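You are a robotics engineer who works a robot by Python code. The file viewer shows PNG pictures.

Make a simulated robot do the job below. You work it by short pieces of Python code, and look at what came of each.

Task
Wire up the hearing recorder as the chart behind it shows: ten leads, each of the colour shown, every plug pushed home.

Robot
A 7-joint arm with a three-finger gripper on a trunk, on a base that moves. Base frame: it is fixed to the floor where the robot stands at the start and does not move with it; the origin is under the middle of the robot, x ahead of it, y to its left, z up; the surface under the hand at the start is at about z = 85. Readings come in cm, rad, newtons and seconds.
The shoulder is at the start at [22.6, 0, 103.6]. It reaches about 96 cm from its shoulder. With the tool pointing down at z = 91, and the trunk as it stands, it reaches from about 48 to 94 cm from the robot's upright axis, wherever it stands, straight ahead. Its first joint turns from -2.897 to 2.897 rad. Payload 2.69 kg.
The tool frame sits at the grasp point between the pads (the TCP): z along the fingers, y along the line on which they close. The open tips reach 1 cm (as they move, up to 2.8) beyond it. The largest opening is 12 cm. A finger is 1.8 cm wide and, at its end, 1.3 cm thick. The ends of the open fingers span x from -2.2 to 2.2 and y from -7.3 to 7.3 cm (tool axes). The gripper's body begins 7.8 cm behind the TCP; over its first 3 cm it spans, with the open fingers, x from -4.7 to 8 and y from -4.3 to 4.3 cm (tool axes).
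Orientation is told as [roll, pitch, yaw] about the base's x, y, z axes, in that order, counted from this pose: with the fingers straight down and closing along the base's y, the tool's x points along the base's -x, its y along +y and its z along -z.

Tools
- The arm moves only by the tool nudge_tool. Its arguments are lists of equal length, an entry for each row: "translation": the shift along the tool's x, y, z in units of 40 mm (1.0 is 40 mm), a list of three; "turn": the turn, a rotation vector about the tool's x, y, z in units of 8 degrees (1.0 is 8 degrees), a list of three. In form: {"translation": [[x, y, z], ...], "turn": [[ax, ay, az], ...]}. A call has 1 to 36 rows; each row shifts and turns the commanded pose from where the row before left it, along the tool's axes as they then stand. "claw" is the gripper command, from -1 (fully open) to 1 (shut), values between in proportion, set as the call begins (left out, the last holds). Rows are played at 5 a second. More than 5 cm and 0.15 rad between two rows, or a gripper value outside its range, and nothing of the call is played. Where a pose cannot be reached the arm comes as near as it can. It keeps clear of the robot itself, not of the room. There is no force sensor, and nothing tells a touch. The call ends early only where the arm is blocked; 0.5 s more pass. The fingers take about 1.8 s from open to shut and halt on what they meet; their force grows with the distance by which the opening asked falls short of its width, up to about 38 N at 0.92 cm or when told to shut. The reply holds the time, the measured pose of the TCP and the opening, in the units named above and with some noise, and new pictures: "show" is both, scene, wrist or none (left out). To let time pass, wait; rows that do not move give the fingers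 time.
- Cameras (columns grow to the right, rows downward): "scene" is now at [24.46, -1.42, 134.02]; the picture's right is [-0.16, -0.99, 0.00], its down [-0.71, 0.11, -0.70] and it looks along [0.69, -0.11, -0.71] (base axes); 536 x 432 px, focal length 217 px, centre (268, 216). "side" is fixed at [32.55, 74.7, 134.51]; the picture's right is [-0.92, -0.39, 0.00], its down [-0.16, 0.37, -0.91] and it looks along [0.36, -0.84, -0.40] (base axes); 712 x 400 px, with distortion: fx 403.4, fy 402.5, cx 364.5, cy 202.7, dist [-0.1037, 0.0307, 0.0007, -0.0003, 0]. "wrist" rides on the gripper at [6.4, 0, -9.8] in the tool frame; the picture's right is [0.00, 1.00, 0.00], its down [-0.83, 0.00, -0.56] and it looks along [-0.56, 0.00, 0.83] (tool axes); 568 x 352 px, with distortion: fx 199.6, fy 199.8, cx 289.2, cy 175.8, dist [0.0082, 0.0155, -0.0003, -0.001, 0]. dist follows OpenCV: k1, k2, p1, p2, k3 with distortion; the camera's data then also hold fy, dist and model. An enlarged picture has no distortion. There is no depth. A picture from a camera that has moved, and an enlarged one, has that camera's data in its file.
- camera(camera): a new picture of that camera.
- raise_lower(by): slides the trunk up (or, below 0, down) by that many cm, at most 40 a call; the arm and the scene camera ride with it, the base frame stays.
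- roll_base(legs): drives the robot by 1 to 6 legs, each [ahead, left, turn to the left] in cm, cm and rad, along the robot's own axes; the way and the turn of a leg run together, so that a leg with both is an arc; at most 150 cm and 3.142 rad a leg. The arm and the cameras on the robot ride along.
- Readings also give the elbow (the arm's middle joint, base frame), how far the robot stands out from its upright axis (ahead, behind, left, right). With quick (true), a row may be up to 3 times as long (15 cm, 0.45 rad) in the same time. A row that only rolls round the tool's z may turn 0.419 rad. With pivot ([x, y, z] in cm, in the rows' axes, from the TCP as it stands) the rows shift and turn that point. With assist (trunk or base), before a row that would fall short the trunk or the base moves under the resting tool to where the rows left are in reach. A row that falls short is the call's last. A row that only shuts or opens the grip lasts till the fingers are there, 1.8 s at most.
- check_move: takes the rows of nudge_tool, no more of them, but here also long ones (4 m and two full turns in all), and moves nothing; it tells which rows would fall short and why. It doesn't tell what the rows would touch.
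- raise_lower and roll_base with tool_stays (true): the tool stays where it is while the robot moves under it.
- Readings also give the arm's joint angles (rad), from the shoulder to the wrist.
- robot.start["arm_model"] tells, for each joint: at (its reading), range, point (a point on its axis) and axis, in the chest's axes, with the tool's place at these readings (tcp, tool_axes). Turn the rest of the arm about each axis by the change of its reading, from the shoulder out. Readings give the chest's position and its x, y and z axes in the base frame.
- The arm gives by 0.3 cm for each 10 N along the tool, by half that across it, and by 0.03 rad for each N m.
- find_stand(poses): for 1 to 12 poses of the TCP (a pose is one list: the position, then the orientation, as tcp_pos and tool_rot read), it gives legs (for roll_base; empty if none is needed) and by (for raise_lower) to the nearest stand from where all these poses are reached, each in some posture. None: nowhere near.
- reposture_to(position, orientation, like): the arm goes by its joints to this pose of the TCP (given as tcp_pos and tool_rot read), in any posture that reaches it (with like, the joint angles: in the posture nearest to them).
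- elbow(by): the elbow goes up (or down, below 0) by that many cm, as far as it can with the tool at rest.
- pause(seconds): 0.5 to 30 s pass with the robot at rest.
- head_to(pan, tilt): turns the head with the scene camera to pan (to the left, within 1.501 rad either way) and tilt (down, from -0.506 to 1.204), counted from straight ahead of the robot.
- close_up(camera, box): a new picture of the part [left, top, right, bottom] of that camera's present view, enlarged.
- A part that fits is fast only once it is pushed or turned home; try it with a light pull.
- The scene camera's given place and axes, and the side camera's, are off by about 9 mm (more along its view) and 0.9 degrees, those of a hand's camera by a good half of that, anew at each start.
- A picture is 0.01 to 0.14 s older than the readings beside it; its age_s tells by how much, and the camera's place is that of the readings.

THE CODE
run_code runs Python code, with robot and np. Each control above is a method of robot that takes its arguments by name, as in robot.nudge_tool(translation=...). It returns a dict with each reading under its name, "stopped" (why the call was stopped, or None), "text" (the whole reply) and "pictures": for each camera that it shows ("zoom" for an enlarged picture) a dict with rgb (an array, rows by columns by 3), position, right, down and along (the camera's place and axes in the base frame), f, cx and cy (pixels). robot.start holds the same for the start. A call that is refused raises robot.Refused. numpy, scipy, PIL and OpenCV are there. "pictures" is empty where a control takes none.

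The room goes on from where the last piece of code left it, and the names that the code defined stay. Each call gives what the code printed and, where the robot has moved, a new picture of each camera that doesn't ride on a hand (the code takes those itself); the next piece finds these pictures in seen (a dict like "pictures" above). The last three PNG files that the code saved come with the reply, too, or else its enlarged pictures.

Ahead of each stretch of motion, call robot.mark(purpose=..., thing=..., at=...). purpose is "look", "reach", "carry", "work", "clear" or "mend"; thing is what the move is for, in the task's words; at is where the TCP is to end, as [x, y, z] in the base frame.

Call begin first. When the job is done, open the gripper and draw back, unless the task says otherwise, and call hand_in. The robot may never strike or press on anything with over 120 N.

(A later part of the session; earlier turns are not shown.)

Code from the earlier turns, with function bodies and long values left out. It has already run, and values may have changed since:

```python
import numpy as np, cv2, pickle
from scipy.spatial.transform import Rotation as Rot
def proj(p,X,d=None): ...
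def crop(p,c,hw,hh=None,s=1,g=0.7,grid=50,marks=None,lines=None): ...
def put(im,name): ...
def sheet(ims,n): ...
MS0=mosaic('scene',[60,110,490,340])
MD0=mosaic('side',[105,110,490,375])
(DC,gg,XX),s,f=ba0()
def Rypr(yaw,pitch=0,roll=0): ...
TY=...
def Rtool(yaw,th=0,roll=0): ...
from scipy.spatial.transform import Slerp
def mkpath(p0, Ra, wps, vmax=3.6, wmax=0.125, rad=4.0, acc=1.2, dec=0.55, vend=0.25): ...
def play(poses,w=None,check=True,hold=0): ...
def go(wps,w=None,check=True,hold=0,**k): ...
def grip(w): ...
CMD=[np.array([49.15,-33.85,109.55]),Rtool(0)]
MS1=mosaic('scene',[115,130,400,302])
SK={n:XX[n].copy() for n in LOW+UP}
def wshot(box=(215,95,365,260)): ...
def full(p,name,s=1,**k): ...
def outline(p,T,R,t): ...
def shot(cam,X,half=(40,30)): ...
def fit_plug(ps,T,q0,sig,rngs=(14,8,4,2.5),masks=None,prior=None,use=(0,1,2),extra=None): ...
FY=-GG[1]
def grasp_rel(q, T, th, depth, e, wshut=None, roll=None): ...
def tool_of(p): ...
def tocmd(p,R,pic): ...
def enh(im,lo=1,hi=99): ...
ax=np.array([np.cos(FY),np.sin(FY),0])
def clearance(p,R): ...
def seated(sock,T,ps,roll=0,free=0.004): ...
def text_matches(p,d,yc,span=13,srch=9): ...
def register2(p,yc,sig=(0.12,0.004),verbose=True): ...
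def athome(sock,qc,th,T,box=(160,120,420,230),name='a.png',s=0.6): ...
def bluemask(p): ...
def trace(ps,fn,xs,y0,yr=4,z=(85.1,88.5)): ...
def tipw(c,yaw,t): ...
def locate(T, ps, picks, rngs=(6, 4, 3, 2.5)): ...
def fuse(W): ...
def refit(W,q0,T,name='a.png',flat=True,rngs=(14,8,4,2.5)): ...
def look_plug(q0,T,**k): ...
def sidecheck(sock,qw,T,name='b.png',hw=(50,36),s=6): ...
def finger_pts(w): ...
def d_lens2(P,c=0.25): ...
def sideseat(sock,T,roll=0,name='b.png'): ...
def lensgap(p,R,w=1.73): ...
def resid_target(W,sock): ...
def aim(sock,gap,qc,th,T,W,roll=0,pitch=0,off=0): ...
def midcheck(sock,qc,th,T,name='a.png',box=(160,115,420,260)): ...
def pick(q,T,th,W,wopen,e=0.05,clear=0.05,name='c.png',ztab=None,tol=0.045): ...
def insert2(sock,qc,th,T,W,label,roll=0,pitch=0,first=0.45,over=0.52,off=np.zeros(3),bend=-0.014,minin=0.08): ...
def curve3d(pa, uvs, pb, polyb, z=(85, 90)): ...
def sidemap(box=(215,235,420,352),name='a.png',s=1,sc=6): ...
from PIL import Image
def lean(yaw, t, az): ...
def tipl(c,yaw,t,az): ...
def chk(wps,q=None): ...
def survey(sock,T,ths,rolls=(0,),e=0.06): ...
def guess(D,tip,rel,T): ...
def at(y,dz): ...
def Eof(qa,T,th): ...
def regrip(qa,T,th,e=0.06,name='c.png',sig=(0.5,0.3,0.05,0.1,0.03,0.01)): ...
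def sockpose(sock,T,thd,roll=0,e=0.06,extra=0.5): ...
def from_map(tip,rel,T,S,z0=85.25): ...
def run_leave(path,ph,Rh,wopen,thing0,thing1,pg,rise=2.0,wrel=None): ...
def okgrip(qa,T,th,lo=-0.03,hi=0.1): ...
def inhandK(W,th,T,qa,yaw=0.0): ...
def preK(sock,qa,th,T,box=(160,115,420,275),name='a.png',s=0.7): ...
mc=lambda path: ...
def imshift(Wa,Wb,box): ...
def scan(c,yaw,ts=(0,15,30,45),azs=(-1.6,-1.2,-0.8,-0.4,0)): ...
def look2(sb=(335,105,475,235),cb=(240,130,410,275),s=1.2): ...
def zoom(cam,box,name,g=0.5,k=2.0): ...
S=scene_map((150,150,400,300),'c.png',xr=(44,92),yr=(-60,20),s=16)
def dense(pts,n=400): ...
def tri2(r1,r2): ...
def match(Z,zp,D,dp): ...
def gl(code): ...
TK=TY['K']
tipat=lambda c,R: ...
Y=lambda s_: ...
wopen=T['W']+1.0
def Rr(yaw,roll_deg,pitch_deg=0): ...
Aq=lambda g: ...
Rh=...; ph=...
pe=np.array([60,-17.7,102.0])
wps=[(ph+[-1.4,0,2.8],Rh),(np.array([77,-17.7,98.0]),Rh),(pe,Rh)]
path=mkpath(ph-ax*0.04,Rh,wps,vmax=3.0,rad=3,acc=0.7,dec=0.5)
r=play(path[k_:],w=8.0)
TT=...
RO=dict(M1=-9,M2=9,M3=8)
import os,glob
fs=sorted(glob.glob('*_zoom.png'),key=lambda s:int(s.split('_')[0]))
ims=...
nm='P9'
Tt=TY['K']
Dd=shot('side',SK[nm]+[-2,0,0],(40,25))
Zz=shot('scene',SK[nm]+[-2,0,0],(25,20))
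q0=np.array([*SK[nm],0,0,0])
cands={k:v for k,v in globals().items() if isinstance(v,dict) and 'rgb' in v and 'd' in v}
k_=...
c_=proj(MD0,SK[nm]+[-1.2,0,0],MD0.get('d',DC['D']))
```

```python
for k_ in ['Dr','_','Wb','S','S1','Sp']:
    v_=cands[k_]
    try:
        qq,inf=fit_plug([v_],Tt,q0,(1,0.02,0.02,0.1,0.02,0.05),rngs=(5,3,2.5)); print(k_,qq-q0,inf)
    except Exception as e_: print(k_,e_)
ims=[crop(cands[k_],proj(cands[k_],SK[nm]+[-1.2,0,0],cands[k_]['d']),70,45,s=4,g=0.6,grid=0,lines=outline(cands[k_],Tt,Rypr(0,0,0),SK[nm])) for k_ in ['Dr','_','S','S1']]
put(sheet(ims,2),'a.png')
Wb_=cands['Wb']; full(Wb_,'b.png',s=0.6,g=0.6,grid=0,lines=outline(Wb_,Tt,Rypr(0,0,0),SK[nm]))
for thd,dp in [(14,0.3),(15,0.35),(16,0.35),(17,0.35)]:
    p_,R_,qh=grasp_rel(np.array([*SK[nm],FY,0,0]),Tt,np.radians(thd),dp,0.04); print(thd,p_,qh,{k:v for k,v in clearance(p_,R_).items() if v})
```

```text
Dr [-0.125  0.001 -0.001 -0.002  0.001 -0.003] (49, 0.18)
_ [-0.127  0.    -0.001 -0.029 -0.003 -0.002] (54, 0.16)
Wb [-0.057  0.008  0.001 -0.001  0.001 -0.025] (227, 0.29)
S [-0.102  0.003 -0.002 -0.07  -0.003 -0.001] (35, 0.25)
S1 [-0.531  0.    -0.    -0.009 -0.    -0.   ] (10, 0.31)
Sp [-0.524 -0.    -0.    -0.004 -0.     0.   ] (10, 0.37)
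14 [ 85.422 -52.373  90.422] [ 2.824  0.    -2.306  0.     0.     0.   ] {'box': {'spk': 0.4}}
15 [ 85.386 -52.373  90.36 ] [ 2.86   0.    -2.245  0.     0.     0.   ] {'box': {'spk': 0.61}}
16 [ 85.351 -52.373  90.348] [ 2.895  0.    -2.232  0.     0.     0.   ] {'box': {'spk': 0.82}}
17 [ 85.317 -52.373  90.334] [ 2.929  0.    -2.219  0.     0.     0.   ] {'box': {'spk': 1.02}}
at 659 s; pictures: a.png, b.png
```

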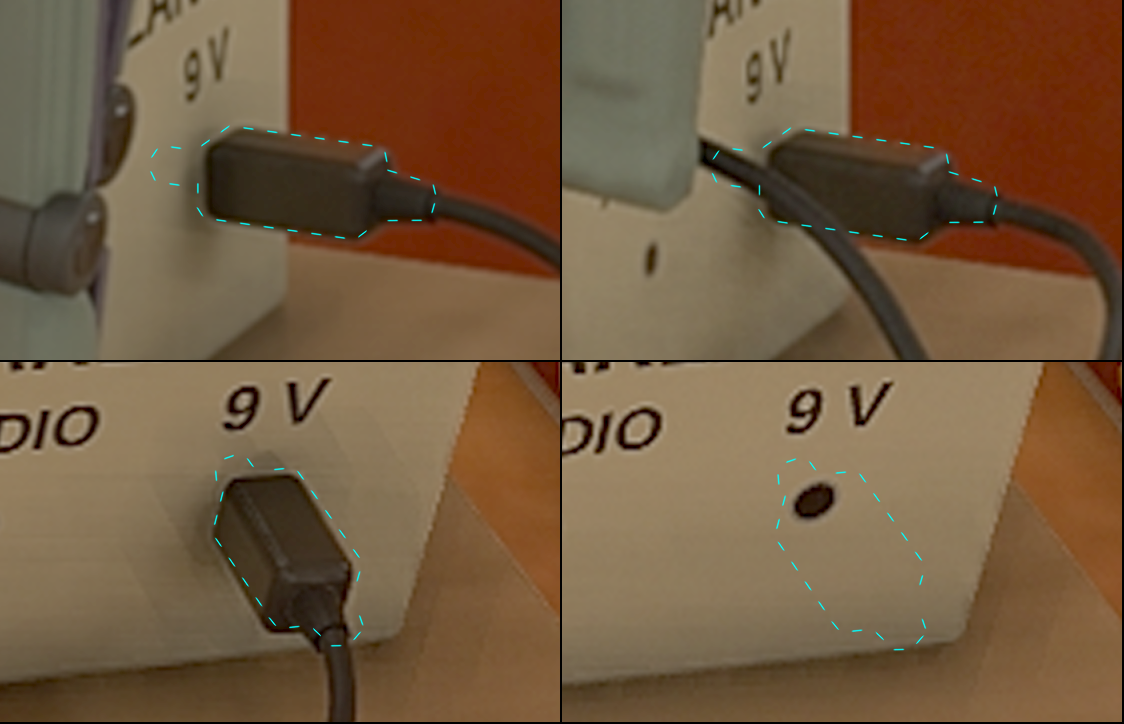

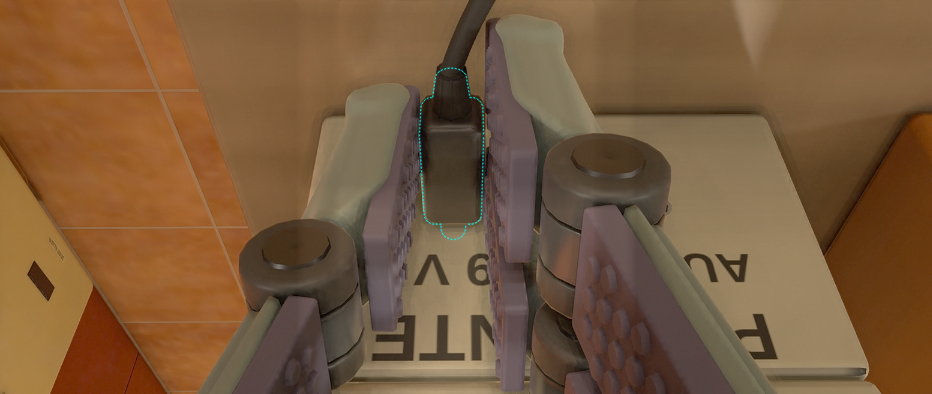

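```python
T=TK; th=np.radians(15); wopen=2.3
qP9=np.array([*(SK['P9']+[-0.17,0.04,0]),FY,0,0])
pg,Rg,qh=grasp_rel(qP9,T,th,0.3,0.09); zt=Rg[:,2]
mid=Slerp([0,1],Rot.from_matrix([CMD[1],Rg]))
wps=[(np.array([74,-45,99.5]),mid(0.7).as_matrix()),(pg-zt*5.0-[0.8,0,0],Rg),(pg-zt*2.2,Rg)]
chk(wps+[(pg,Rg)]); print([{k:v for k,v in clearance(*w_).items() if v} for w_ in wps+[(pg,Rg)]])
robot.mark(purpose='mend',thing='black lead plug in PARLANTE 9V, not quite home',at=pg.tolist())
r=go(wps,w=wopen,vmax=3.4,wmax=0.1,rad=4,acc=0.7,dec=0.45,vend=0.15)
W=wshot((160,105,420,265)); register2(W,SK['P9'][1])
qq,inf=fit_plug([W],T,np.array([*SK['P9'],0,0,0]),(0.5,0.2,0.02,0.1,0.01,0.02),rngs=(8,5,2.5),use=(0,2)); print('plug-socket',qq[:3]-SK['P9'],qq[3:],inf)
tl=tool_of(W); print('tool-cmd',tl[0]-CMD[0],Rot.from_matrix(tl[1]@CMD[1].T).as_rotvec()*1000)
full(W,'a.png',s=0.8,lines=outline(W,T,Rypr(*qq[3:]),qq[:3]),g=0.6,marks=[proj(W,SK[n],W['d']) for n in SK],grid=0)
c_=proj(W,qq[:3],W['d']); put(crop(W,c_-[0,50],110,130,s=3,g=0.5,grid=0,marks=[proj(W,SK['P9'],W['d'])]),'c.png')
```

```text
[ 74.  -45.   99.5] [-0.19  1.88  1.42  1.45 -1.66 -1.69 -1.29] 0.0 0.28
[ 83.1 -52.3  95.2] [ 0.13  1.78  1.51  0.92 -1.47 -1.62 -1.05] 0.0 0.39
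[ 84.6 -52.3  92.5] [ 0.16  1.73  1.51  0.86 -1.43 -1.58 -1.01] 0.0 0.42
[ 85.2 -52.3  90.4] [ 0.16  1.7   1.51  0.85 -1.41 -1.56 -1.01] 0.0 0.45
[{}, {}, {'box': {'spk': 1.4}}, {'box': {'spk': 0.83}}]
t 663.3 tcp [ 84.41 -52.42  92.61] err [-0.187 -0.086  0.075] rot err [0.006 0.003 0.001] w 2.27 q [ 0.16  1.8   1.66  0.86 -1.57 -1.52 -1.02] 
tool by camera - cmd [-0.121 -0.132  0.015] [ 3.754 -1.049  5.661]
no sockets []
reg [] [] labels 14 med 0.27 y -53.1 -51.9 [0.085 0.071 0.024] [-0.73   1.627  0.672]
plug-socket [-0.168  0.108 -0.001] [ 0.006  0.    -0.003] (136, 0.37)
tool-cmd [-0.051 -0.028  0.059] [ 5.333 -1.777  6.441]
at 663 s; pictures: scene, side, a.png, c.png
```

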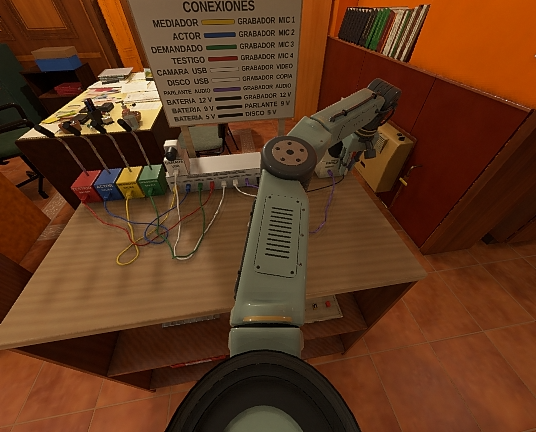

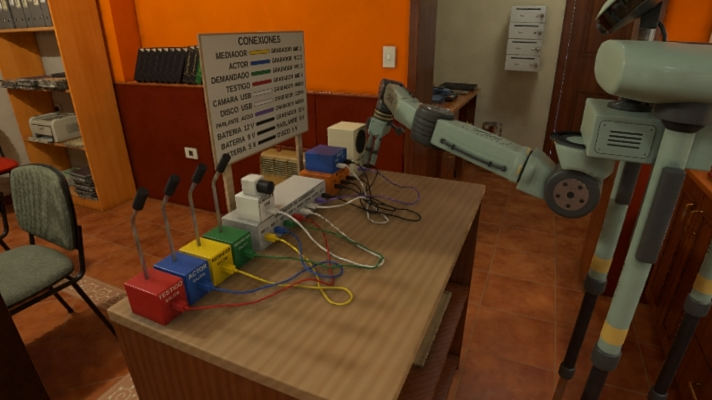

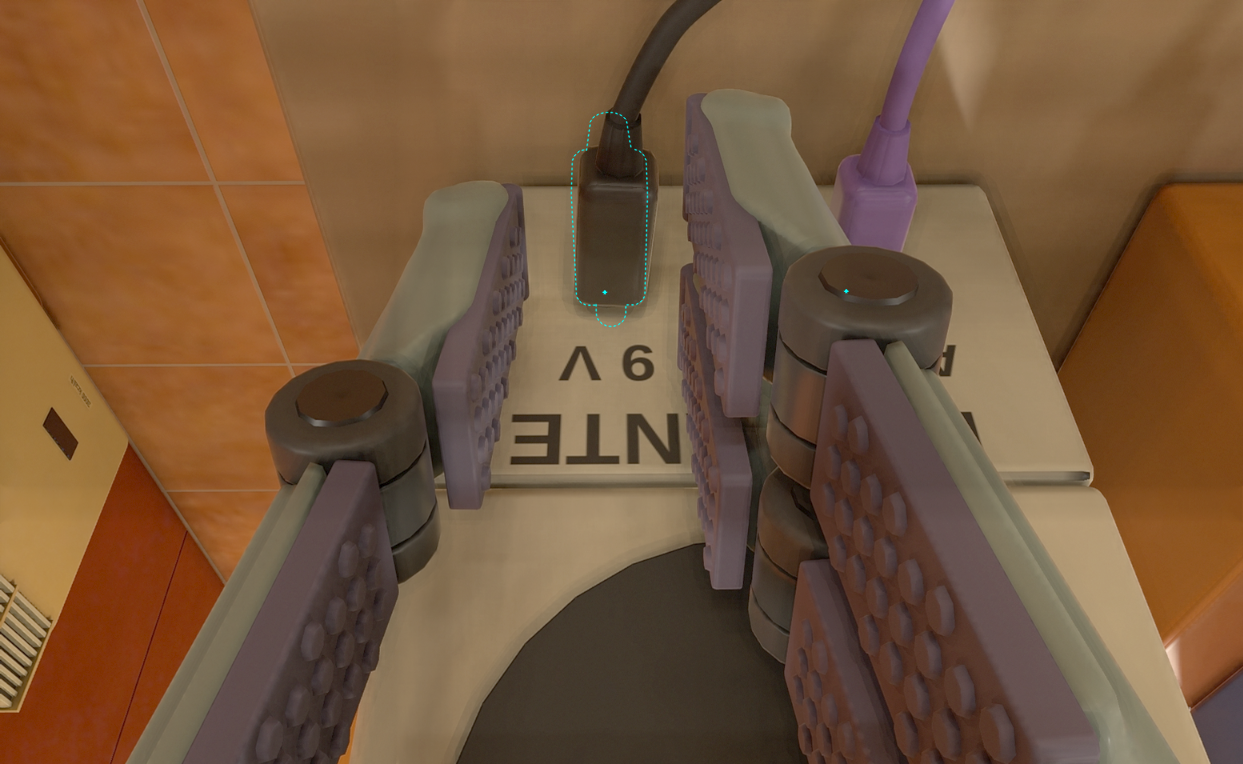

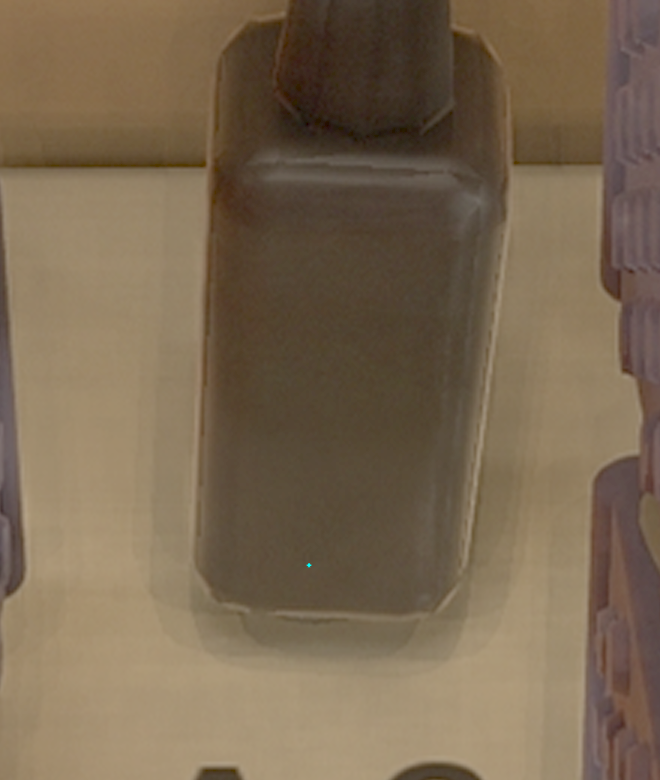

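```python
qP9=np.array([*(SK['P9']+[-0.17,0.14,0]),FY,0,0])
pg,Rg,qh=grasp_rel(qP9,T,th,0.3,0.04); pgc,Rgc=tocmd(pg,Rg,W)
r=play(mkpath(CMD[0],CMD[1],[(pgc,Rgc)],vmax=0.8,acc=0.4,dec=0.25,vend=0.12))
W=wshot((160,105,420,265)); register2(W,SK['P9'][1])
q1=np.array([*(SK['P9']+[-0.17,0.08,0]),-0.07,0,0])
qq,inf=fit_plug([W],T,q1,(0.5,0.2,0.02,0.1,0.01,0.02),rngs=(6,4,2.5),use=(0,2)); print('plug-socket',qq[:3]-SK['P9'],qq[3:],inf)
tl=tool_of(W); print('tool-cmd',tl[0]-CMD[0],Rot.from_matrix(tl[1]@CMD[1].T).as_rotvec()*1000, 'tool-plan',tl[0]-pg)
f_=tl[1]@Rtool(0,th).T; qin=np.r_[f_.T@(qq[:3]-tl[0]),0,0,0]; print('in hand',qin,'e',Eof(qin,T,th))
c_=proj(W,qq[:3],W['d']); put(crop(W,c_-[0,110],230,230,s=1.8,g=0.5,grid=0,marks=[proj(W,SK['P9'],W['d'])],lines=outline(W,T,Rypr(*qq[3:]),qq[:3])),'c.png')
```

```text
t 664.5 tcp [ 85.24 -52.22  90.33] err [-0.027 -0.016 -0.021] rot err [ 0.002  0.    -0.001] w 2.27 q [ 0.15  1.76  1.65  0.85 -1.55 -1.49 -1.  ] 
tool by camera - cmd [ 0.084 -0.117 -0.018] [ 1.489 -0.882  3.433]
no sockets []
reg [] [] labels 10 med 0.25 y -53.1 -51.9 [ 0.081  0.031 -0.063] [-0.121  1.651  0.416]
plug-socket [-0.163  0.157  0.001] [-0.022  0.002  0.017] (205, 0.48)
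tool-cmd [ 0.058 -0.017  0.047] [ 2.891 -1.005  4.399] tool-plan [ 0.109  0.011 -0.012]
in hand [ 2.76   0.017 -2.279  0.     0.     0.   ] e -0.06005156416733648
at 665 s; pictures: scene, side, c.png
```

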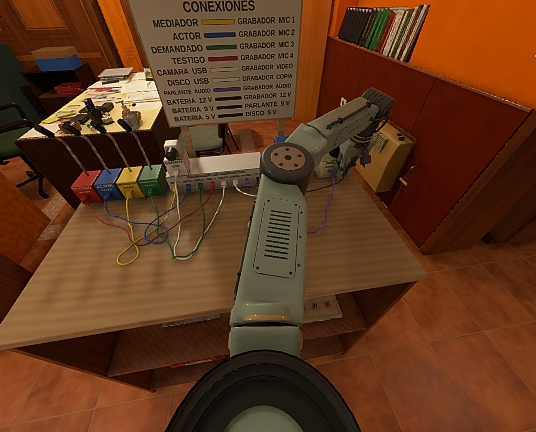

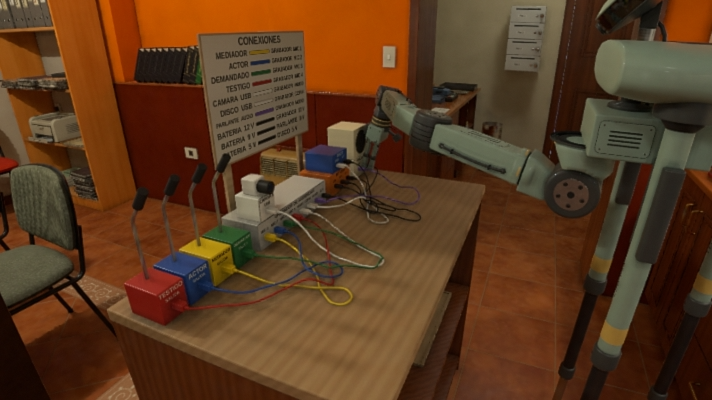

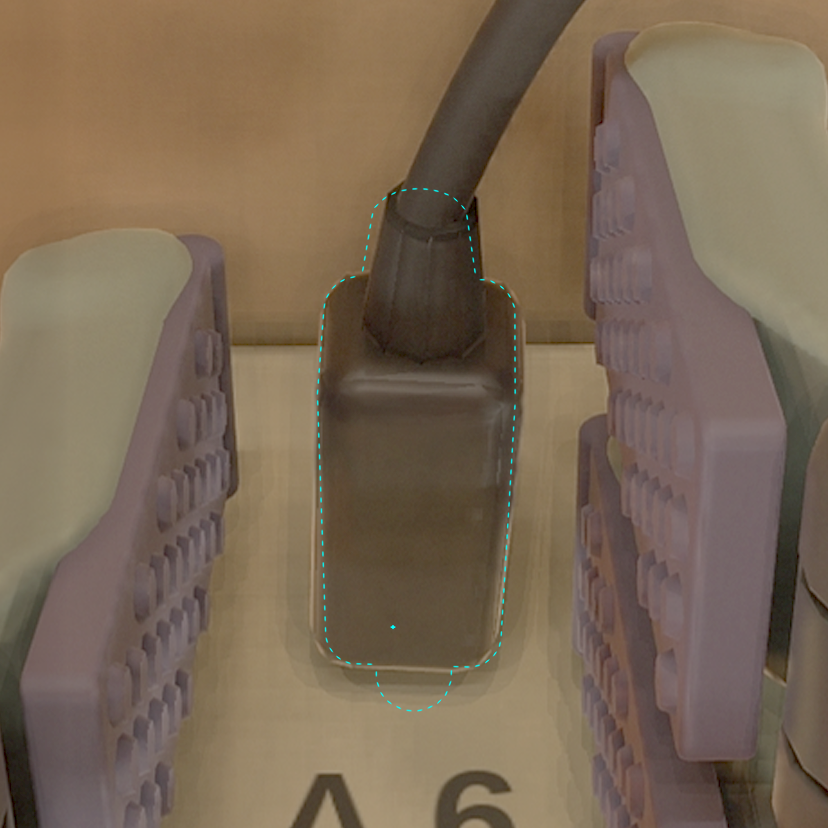

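```python
r=play([(CMD[0]+[-0.15,-0.12,0],CMD[1].copy())])
r=grip(0.2)
qa=qin.copy(); qa[0]+=0.15; qa[1]=-0.018
W,qc,qw=preK('P9',qa,th,T)
print('face-socket',qw[:3]-SK['P9'])
```

```text
t 665.1 tcp [ 85.   -52.29  90.46] err [-0.117  0.034  0.109] rot err [ 0.001  0.    -0.001] w 2.27 q [ 0.15  1.76  1.65  0.87 -1.55 -1.49 -1.01] 
t 666.0 tcp [ 84.97 -52.37  90.3 ] err [-0.147 -0.046 -0.051] rot err [ 0.002  0.002 -0.001] w 1.31 q [ 0.15  1.76  1.65  0.87 -1.55 -1.49 -1.01] 
tool by camera - cmd [-0.07   0.048  0.006] [0.433 0.887 2.728]
no sockets []
reg [] [] labels 5 med 0.19 y -52.5 -46.5 [0.001 0.018 0.038] [-0.418  0.385  1.408]
in hand [ 3.042 -0.013 -2.273  0.    -0.    -0.   ] shift [ 0.132  0.005  0.006  0.    -0.    -0.   ] (226, 0.5) e 0.222 width 1.31
tool-cmd [-0.026  0.054 -0.002] [1.741 0.458 2.088]
tip-socket [ 0.795  0.067 -0.048] ypr [-0.002  0.002 -0.004]
face-socket [-0.119  0.068 -0.046]
at 666 s; pictures: scene, side, a.png, c.png
```

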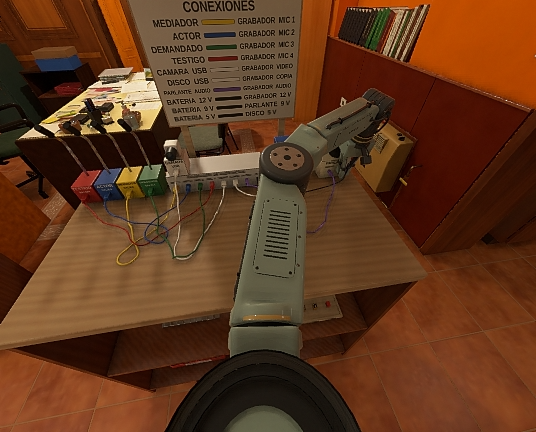

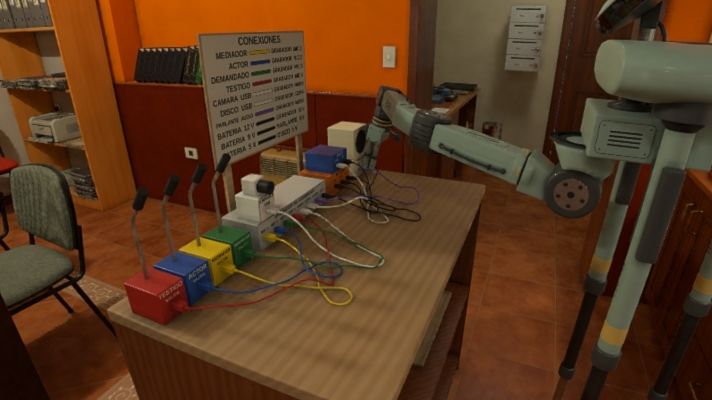

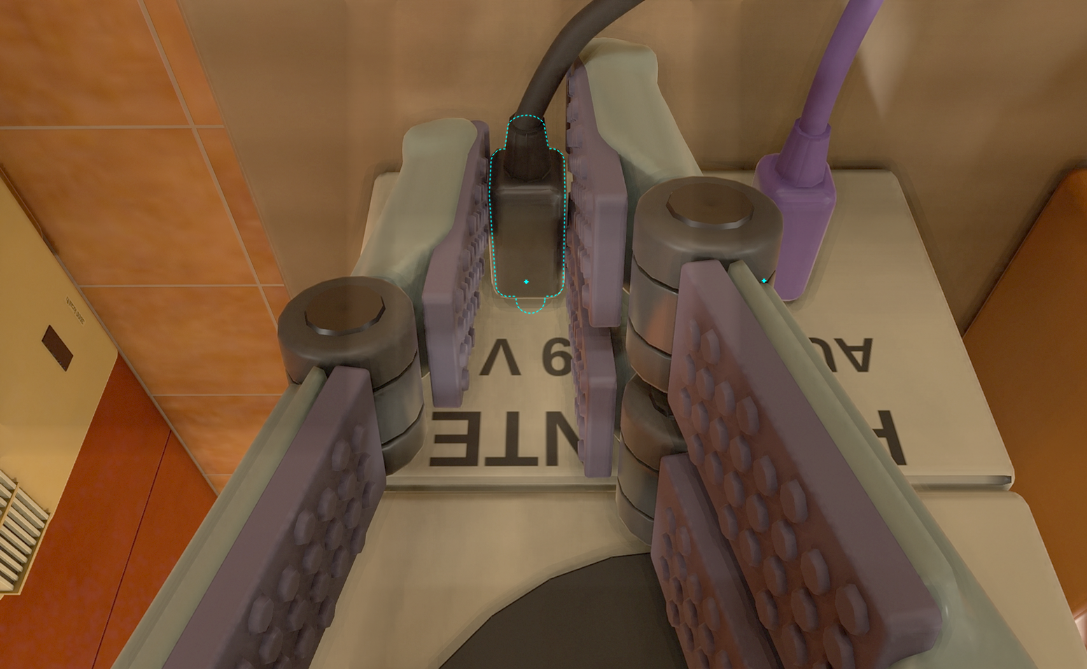

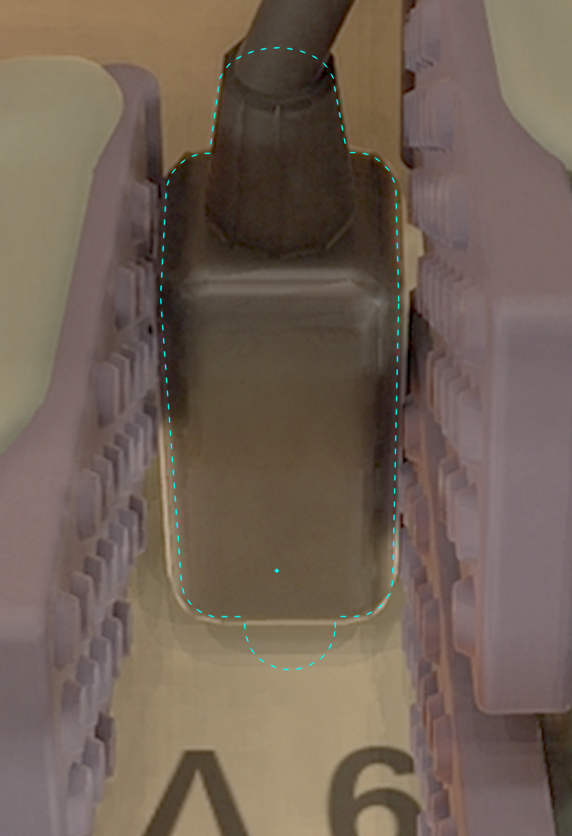

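```python
A=lambda g,pt=0:aim('P9',g,qc,th,T,W,0,pt,np.array([0,0.03,-0.02]))
ph,Rh=A(-T['pl'])
robot.mark(purpose='work',thing='black lead plug into PARLANTE 9V',at=ph.tolist())
r=play(mkpath(CMD[0],CMD[1],[A(-T['pl']-0.58,-0.012)],vmax=0.22,acc=0.12,dec=0.12,vend=0.12))
W2,qd,qw=athome('P9',qc,th,T)
c_=proj(W2,qw[:3],W2['d']); put(crop(W2,c_-[0,60],130,150,s=2.6,g=0.5,grid=0,marks=[proj(W2,SK['P9'],W2['d'])]),'c.png')
```

```text
t 667.2 tcp [ 85.14 -52.4   90.31] err [-0.644 -0.017 -0.013] rot err [0.007 0.018 0.003] w 1.31 q [ 0.17  1.76  1.65  0.83 -1.55 -1.5  -1.  ] 
tool by camera - cmd [-0.49   0.032  0.018] [ 5.145 18.065  7.494]
no sockets []
reg [] [] labels 6 med 0.25 y -52.5 -46.5 [ 0.005 -0.021 -0.027] [-0.45   0.982  2.081]
shift in hand [-0.003 -0.002  0.004  0.005 -0.    -0.002] (206, 0.48)
tool-cmd [-0.521  0.048  0.025] [ 7.36  17.617  6.868]
face-socket [ 0.043  0.051 -0.052] [0.013 0.005 0.003] {'box': {'spk': 0.67}}
P9 gap 0.005 [-0.005  0.028  0.001 -0.002 -0.     0.077] (214, 0.49)
at 667 s; pictures: scene, side, a.png, c.png
```

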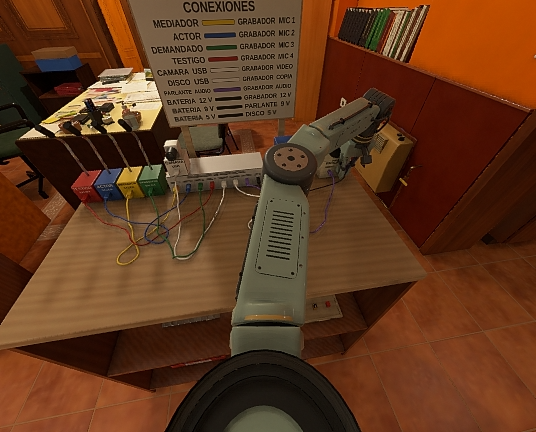

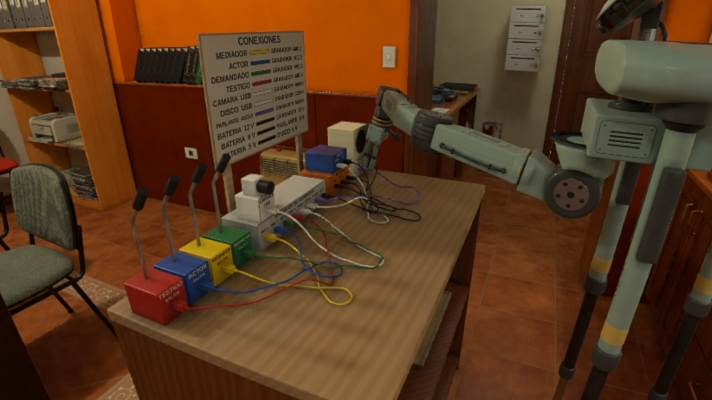

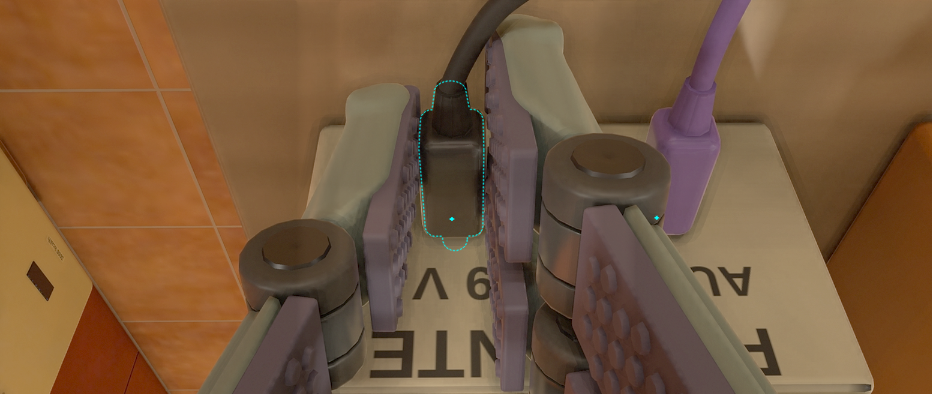

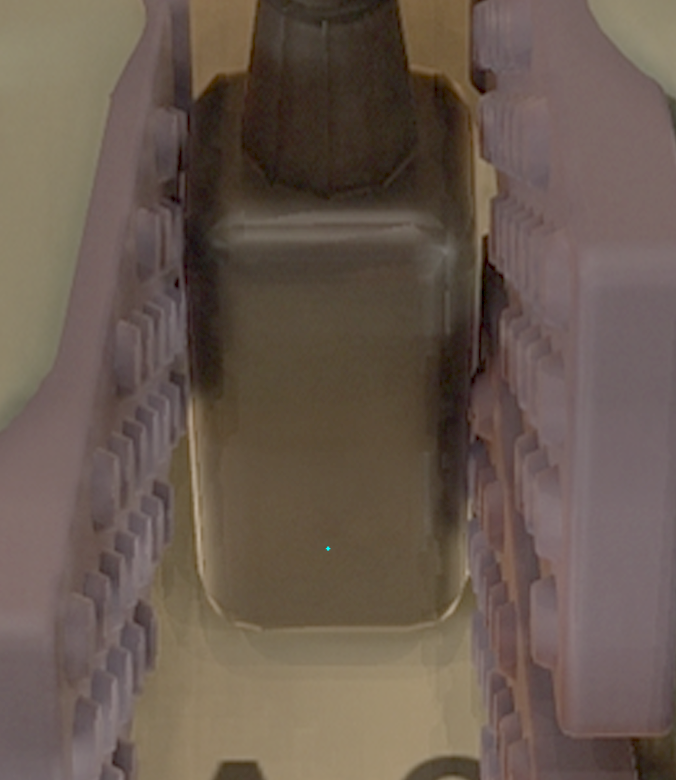

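```python
robot.mark(purpose='clear',thing='black lead plug in PARLANTE 9V',at=[64,-40,102])
zt=Rh[:,2]
play([(ph+ax*0.3,Rh),(ph+ax*0.12,Rh)],check=False)
play([(ph+ax*0.12,Rh)]*3+mkpath(ph+ax*0.12,Rh,[(ph-zt*2.6-ax*0.2,Rh)],vmax=1.2,acc=0.5,dec=0.5),w=2.5,check=False)
W=wshot((160,105,420,265)); register2(W,SK['P9'][1])
qq,inf=fit_plug([W],T,np.array([*SK['P9'],0,0,0]),(0.5,0.2,0.02,0.1,0.01,0.02),rngs=(8,5,2.5),use=(0,2)); print('plug-socket',qq[:3]-SK['P9'],qq[3:],inf)
full(W,'a.png',s=0.8,lines=outline(W,T,Rypr(FY,0,0),SK['P9']),g=0.6,marks=[proj(W,SK[n],W['d']) for n in SK],grid=0)
c_=proj(W,qq[:3],W['d']); put(crop(W,c_-[0,50],110,130,s=3,g=0.5,grid=0,marks=[proj(W,SK['P9'],W['d'])]),'c.png')
qs=sideseat('P9',T)
```

```text
t 667.8 tcp [ 85.13 -52.38  90.3 ] err [-0.221  0.004 -0.071] rot err [ 0.007  0.002 -0.004] w 1.31 q [ 0.16  1.76  1.65  0.84 -1.54 -1.5  -1.  ] 
t 669.8 tcp [ 84.33 -52.69  92.9 ] err [-0.027 -0.309  0.018] rot err [ 0.007  0.002 -0.004] w 2.54 q [ 0.16  1.8   1.65  0.87 -1.57 -1.52 -1.02] 
tool by camera - cmd [-0.038 -0.095 -0.091] [4.595 0.321 1.664]
no sockets []
reg [] [] labels 13 med 0.16 y -53.7 -51.9 [0.039 0.084 0.027] [-1.209  0.781  0.63 ]
plug-socket [-0.018  0.012  0.003] [-0.016  0.001 -0.003] (198, 0.38)
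no sockets []
P9 gap 0.024 [-0.024 -0.001  0.004  0.     0.    -0.013] (45, 0.18)
at 670 s; pictures: scene, side, a.png, c.png, b.png
```

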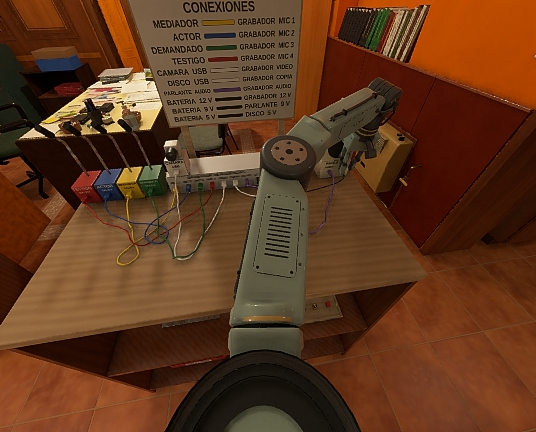

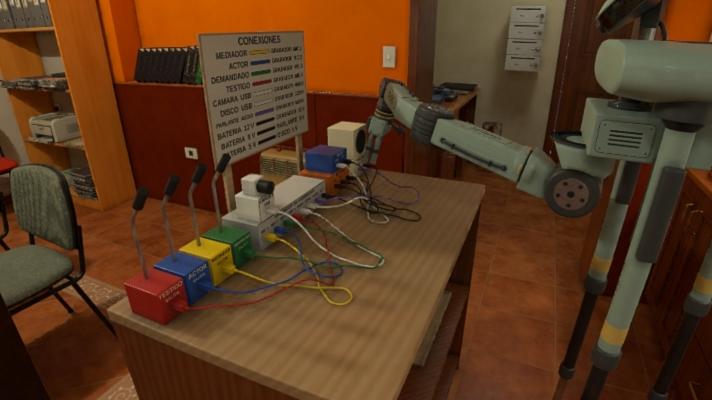

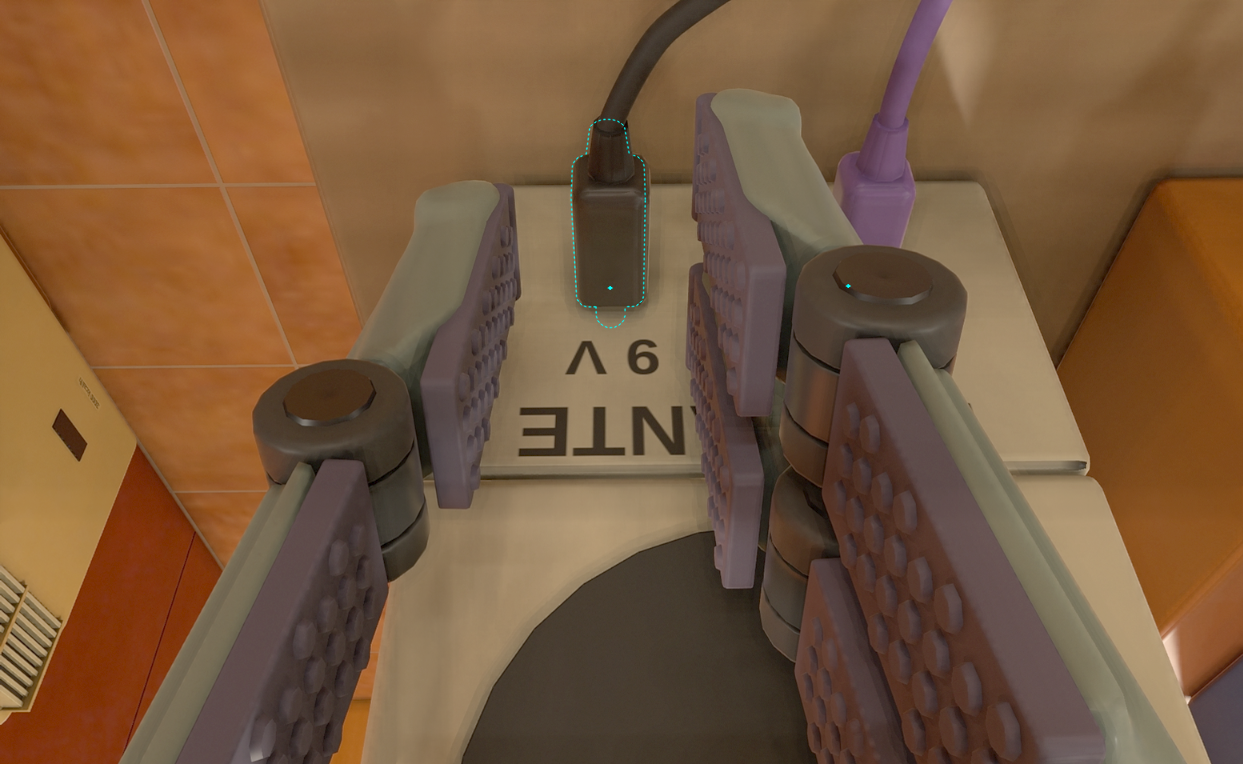

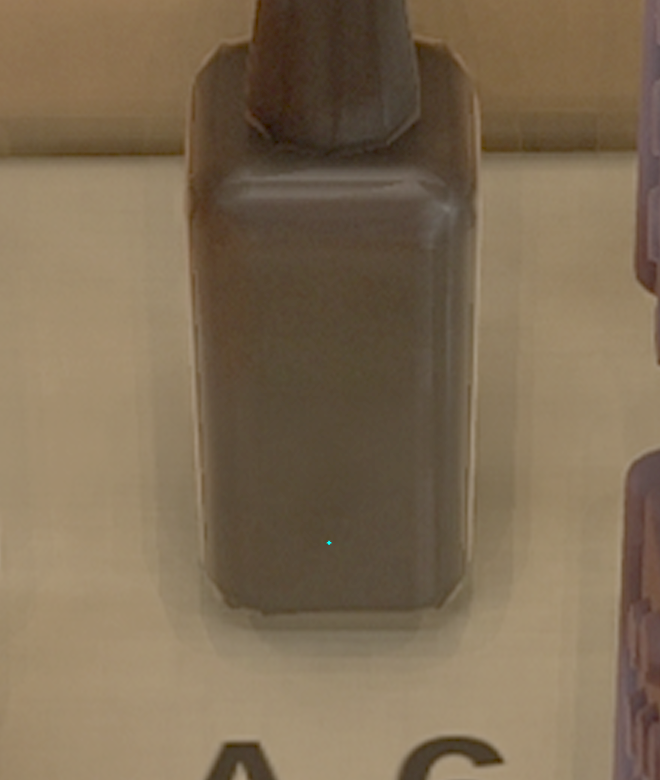

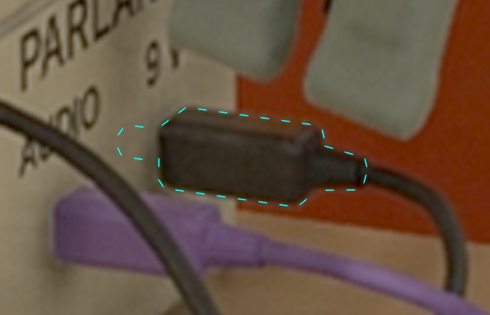

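```python
ims=[]
for nm in ['TES','ACT','MED','DEM','M1','M2','M3','M4','CAM','VID']:
    Tt=TY[TT[nm]]; Dd=shot('side',SK[nm]+[-2,0,0],(40,25)); Zz=shot('scene',SK[nm]+[-2,0,0],(25,20)); Zz['d']=S['d'].copy()
    q0=np.array([*SK[nm],FY,0,np.radians(RO.get(nm,0))]); qq,inf=fit_plug([Dd,Zz],Tt,q0,(1,1,1,0.05,0.05,0.1),rngs=(5,3,2.5),use=(0,2)); 
    q2,inf2=fit_plug([Dd],Tt,q0,(1,0.01,0.01,0.003,0.003,0.1),rngs=(4,2.5),use=(2,)); print(nm,qq-q0,inf,'| relief only',round(q0[0]-q2[0],3),inf2)
    if nm in ('TES','ACT','MED','DEM'):
        ims+=[enh(crop(Dd,proj(Dd,SK[nm]+[-1.5,0,0],Dd['d']),85,55,s=4,g=0.8,grid=0)),crop(Dd,proj(Dd,SK[nm]+[-1.5,0,0],Dd['d']),85,55,s=4,g=0.6,grid=0,lines=outline(Dd,Tt,Rypr(*q0[3:]),q0[:3]))]
put(sheet(ims,2),'a.png')
```

```text
TES [ 0.01   0.012  0.019 -0.005  0.007 -0.003] (152, 0.41) | relief only 0.022 (9, 0.13)
ACT [-0.04   0.012  0.017  0.009 -0.004 -0.028] (141, 0.22) | relief only 0.074 (9, 0.05)
MED [ 0.006  0.004  0.022  0.002 -0.002 -0.006] (132, 0.12) | relief only 0.037 (10, 0.1)
DEM [ 0.015  0.01   0.031 -0.006  0.002 -0.004] (125, 0.2) | relief only -0.061 (8, 0.03)
M1 [-0.002  0.007 -0.009 -0.001  0.001 -0.011] (113, 0.07) | relief only -0.001 (8, 0.17)
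M2 [ 0.002  0.     0.008  0.001 -0.001  0.003] (116, 0.18) | relief only -0.028 (8, 0.03)
M3 [ 0.004  0.005  0.018  0.001 -0.     0.02 ] (111, 0.26) | relief only -0.079 (7, 0.07)
M4 [ 0.025 -0.002 -0.001  0.001  0.     0.001] (106, 0.19) | relief only -0.063 (7, 0.04)
CAM [ 0.028  0.01   0.001  0.002 -0.009 -0.013] (100, 0.09) | relief only -0.021 (10, 0.11)
VID [ 0.044 -0.015  0.007  0.001 -0.005 -0.011] (92, 0.09) | relief only -0.008 (10, 0.03)
at 670 s; pictures: a.png
```

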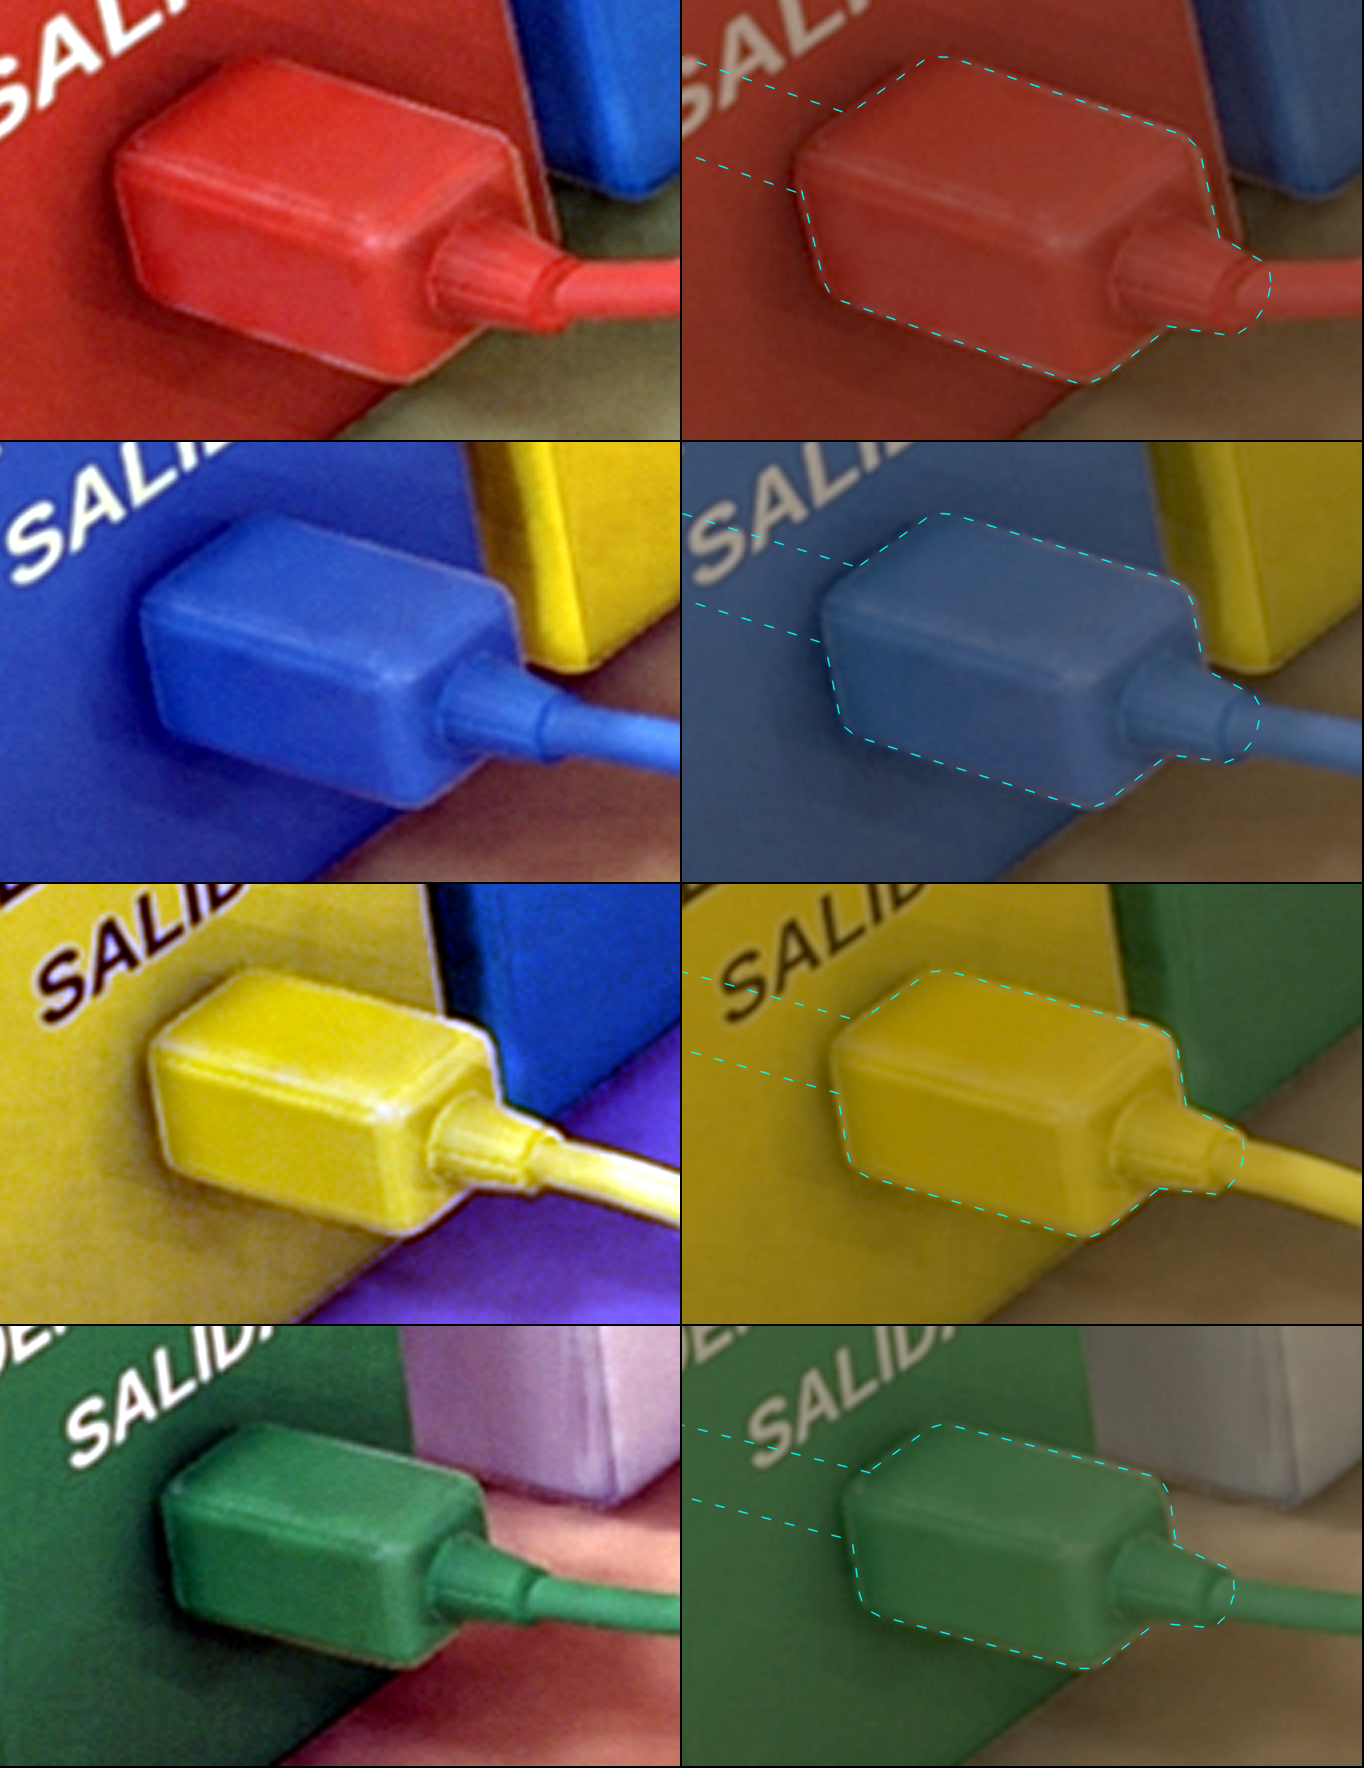

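```python
import cv2
def blob(p,X,rad=0.55):
    d=p.get('d'); c=proj(p,X,d); h=int(p['f']*rad/np.linalg.norm(X-p['position']))+2
    x0,y0_=int(c[0])-h,int(c[1])-h; im=p['rgb'][y0_:y0_+2*h+1,x0:x0+2*h+1].astype(float).max(2)
    im=cv2.resize(im,None,fx=8,fy=8,interpolation=cv2.INTER_CUBIC); lo=np.percentile(im,3); hi=np.median(im); m=(im<(lo+hi)/2).astype(np.uint8)
    n,lab,st,ce=cv2.connectedComponentsWithStats(m); k=1+np.argmax(st[1:,4]); cc=(ce[k]+0.5)/8-0.5+[x0,y0_]
    return (cc-c)/p['f']*np.linalg.norm(X-p['position'])
for nm in ['TES','ACT','MED','DEM','M1','M2','M3','M4']:
    print(nm,np.round(SK[nm],3),'side',np.round(blob(MD0,SK[nm]),3),'scene',np.round(blob(MS0,SK[nm]),3),np.round(blob(MS1,SK[nm]),3))
print(MD0['d'],DC['D'])
cands={k:v for k,v in globals().items() if isinstance(v,dict) and 'rgb' in v and 'd' in v}
for k_,v_ in cands.items():
    try:
        c_=proj(v_,SK['ACT']+[-1.5,0,0],v_['d']); h_,w_=v_['rgb'].shape[:2]
        if 50<c_[0]<w_-50 and 30<c_[1]<h_-30 and (SK['ACT']-v_['position'])@v_['along']>0: print(k_,np.round(v_['position'],1),round(v_['f']),np.round(c_))
    except Exception as e_: pass
```

```text
TES [87.999 34.796 88.117] side [ 0.002 -0.004] scene [-0.003 -0.001] [ 0.001 -0.002]
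ACT [88.019 27.997 88.116] side [0. 0.] scene [-0.008 -0.004] [ 0.002 -0.002]
MED [88.038 21.204 88.115] side [0.003 0.002] scene [-0.004 -0.003] [ 0.003 -0.004]
DEM [88.06  14.406 88.114] side [-0.002  0.004] scene [-0.003 -0.002] [-0.    -0.006]
M1 [88.083  6.313 88.116] side [-0.007 -0.001] scene [0.001 0.069] [0.477 0.55 ]
M2 [88.096  2.312 88.116] side [-0.006 -0.004] scene [-0.27  -0.621] [-0.    -0.002]
M3 [88.105 -1.686 88.116] side [ 0.    -0.001] scene [-0.228  0.17 ] [-0.002 -0.005]
M4 [88.116 -5.682 88.116] side [ 0.001 -0.003] scene [ 0.46  -0.074] [-0.001 -0.004]
[-0.013  0.077  0.126  0.001 -0.006 -0.005] [-0.013  0.077  0.126  0.001 -0.006 -0.005]
MS0 [ 24.5  -1.4 134. ] 1300 [571. 486.]
MD0 [ 32.6  74.7 134.5] 2420 [ 686. 1097.]
MW0 [ 42.9 -34.  119.4] 1198 [2540. 1231.]
MS1 [ 24.5  -1.4 134.1] 1300 [242. 367.]
S4 [ 24.5  -1.4 133.8] 1300 [270.  33.]
W9_ [73.8 21.1 99.2] 1198 [1095.  520.]
D9 [ 32.6  74.7 134.5] 2420 [223. 309.]
W10 [77.2 21.1 99.2] 1198 [1164.  339.]
W11 [77.7 20.9 99.2] 1198 [1178.  306.]
D11 [ 32.6  74.7 134.5] 2420 [223. 309.]
W12 [77.8 20.9 99.3] 1198 [1178.  306.]
D13 [ 32.6  74.7 134.5] 2420 [223. 309.]
S5 [ 24.4  -1.4 133.6] 1300 [299. 180.]
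Sb [ 24.5  -1.4 133.7] 650 [237.  66.]
at 670 s; pictures: none, as the robot has not moved
```

```python
def rect(p,org,e1,e2,r1,r2,s=160):
    A_,B_=np.meshgrid(np.arange(r1[0],r1[1],1/s),np.arange(r2[0],r2[1],1/s))
    P=org+A_[...,None]*np.array(e1)+B_[...,None]*np.array(e2)
    uv=proj(p,P.reshape(-1,3),p['d']).reshape(*A_.shape,2).astype(np.float32)
    return cv2.remap(p['rgb'].astype(np.float32),uv[...,0],uv[...,1],cv2.INTER_CUBIC)
rows=[];PIC={}
for nm in ['TES','ACT','MED','DEM']:
    ps=[shot('side',SK[nm]+[-2,0,0],(40,25)) for _i in range(3)]; zs=[shot('scene',SK[nm]+[-2,0,0],(25,20)) for _i in range(2)]
    for z_ in zs: z_['d']=S['d'].copy()
    PIC[nm]=(ps,zs)
    a1=np.mean([rect(p_,SK[nm]+[0,0.70,0],[-1,0,0],[0,0,-1],(-0.5,4.2),(-1.0,1.0),s=130) for p_ in ps],0)
    a2=np.mean([rect(p_,SK[nm],[-1,0,0],[0,0,-1],(-0.5,4.6),(-1.0,1.0),s=130) for p_ in ps],0)
    im=np.concatenate([a1,a2],1); g_=im.max(2) if False else im
    lo,hi=np.percentile(im,1),np.percentile(im,99.5); im=np.clip((im-lo)/(hi-lo),0,1)*255
    im=im.astype(np.uint8).copy()
    for xx in [0,2.777]: im[::6,int(round((xx+0.5)*130))]=[255,255,255]
    for xx in [2.777,3.627]: im[::6,a1.shape[1]+int(round((xx+0.5)*130))]=[255,255,255]
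    rows.append(im)
Image.fromarray(np.concatenate(rows,0)).save('a.png')
```

```text
at 670 s; pictures: a.png
```

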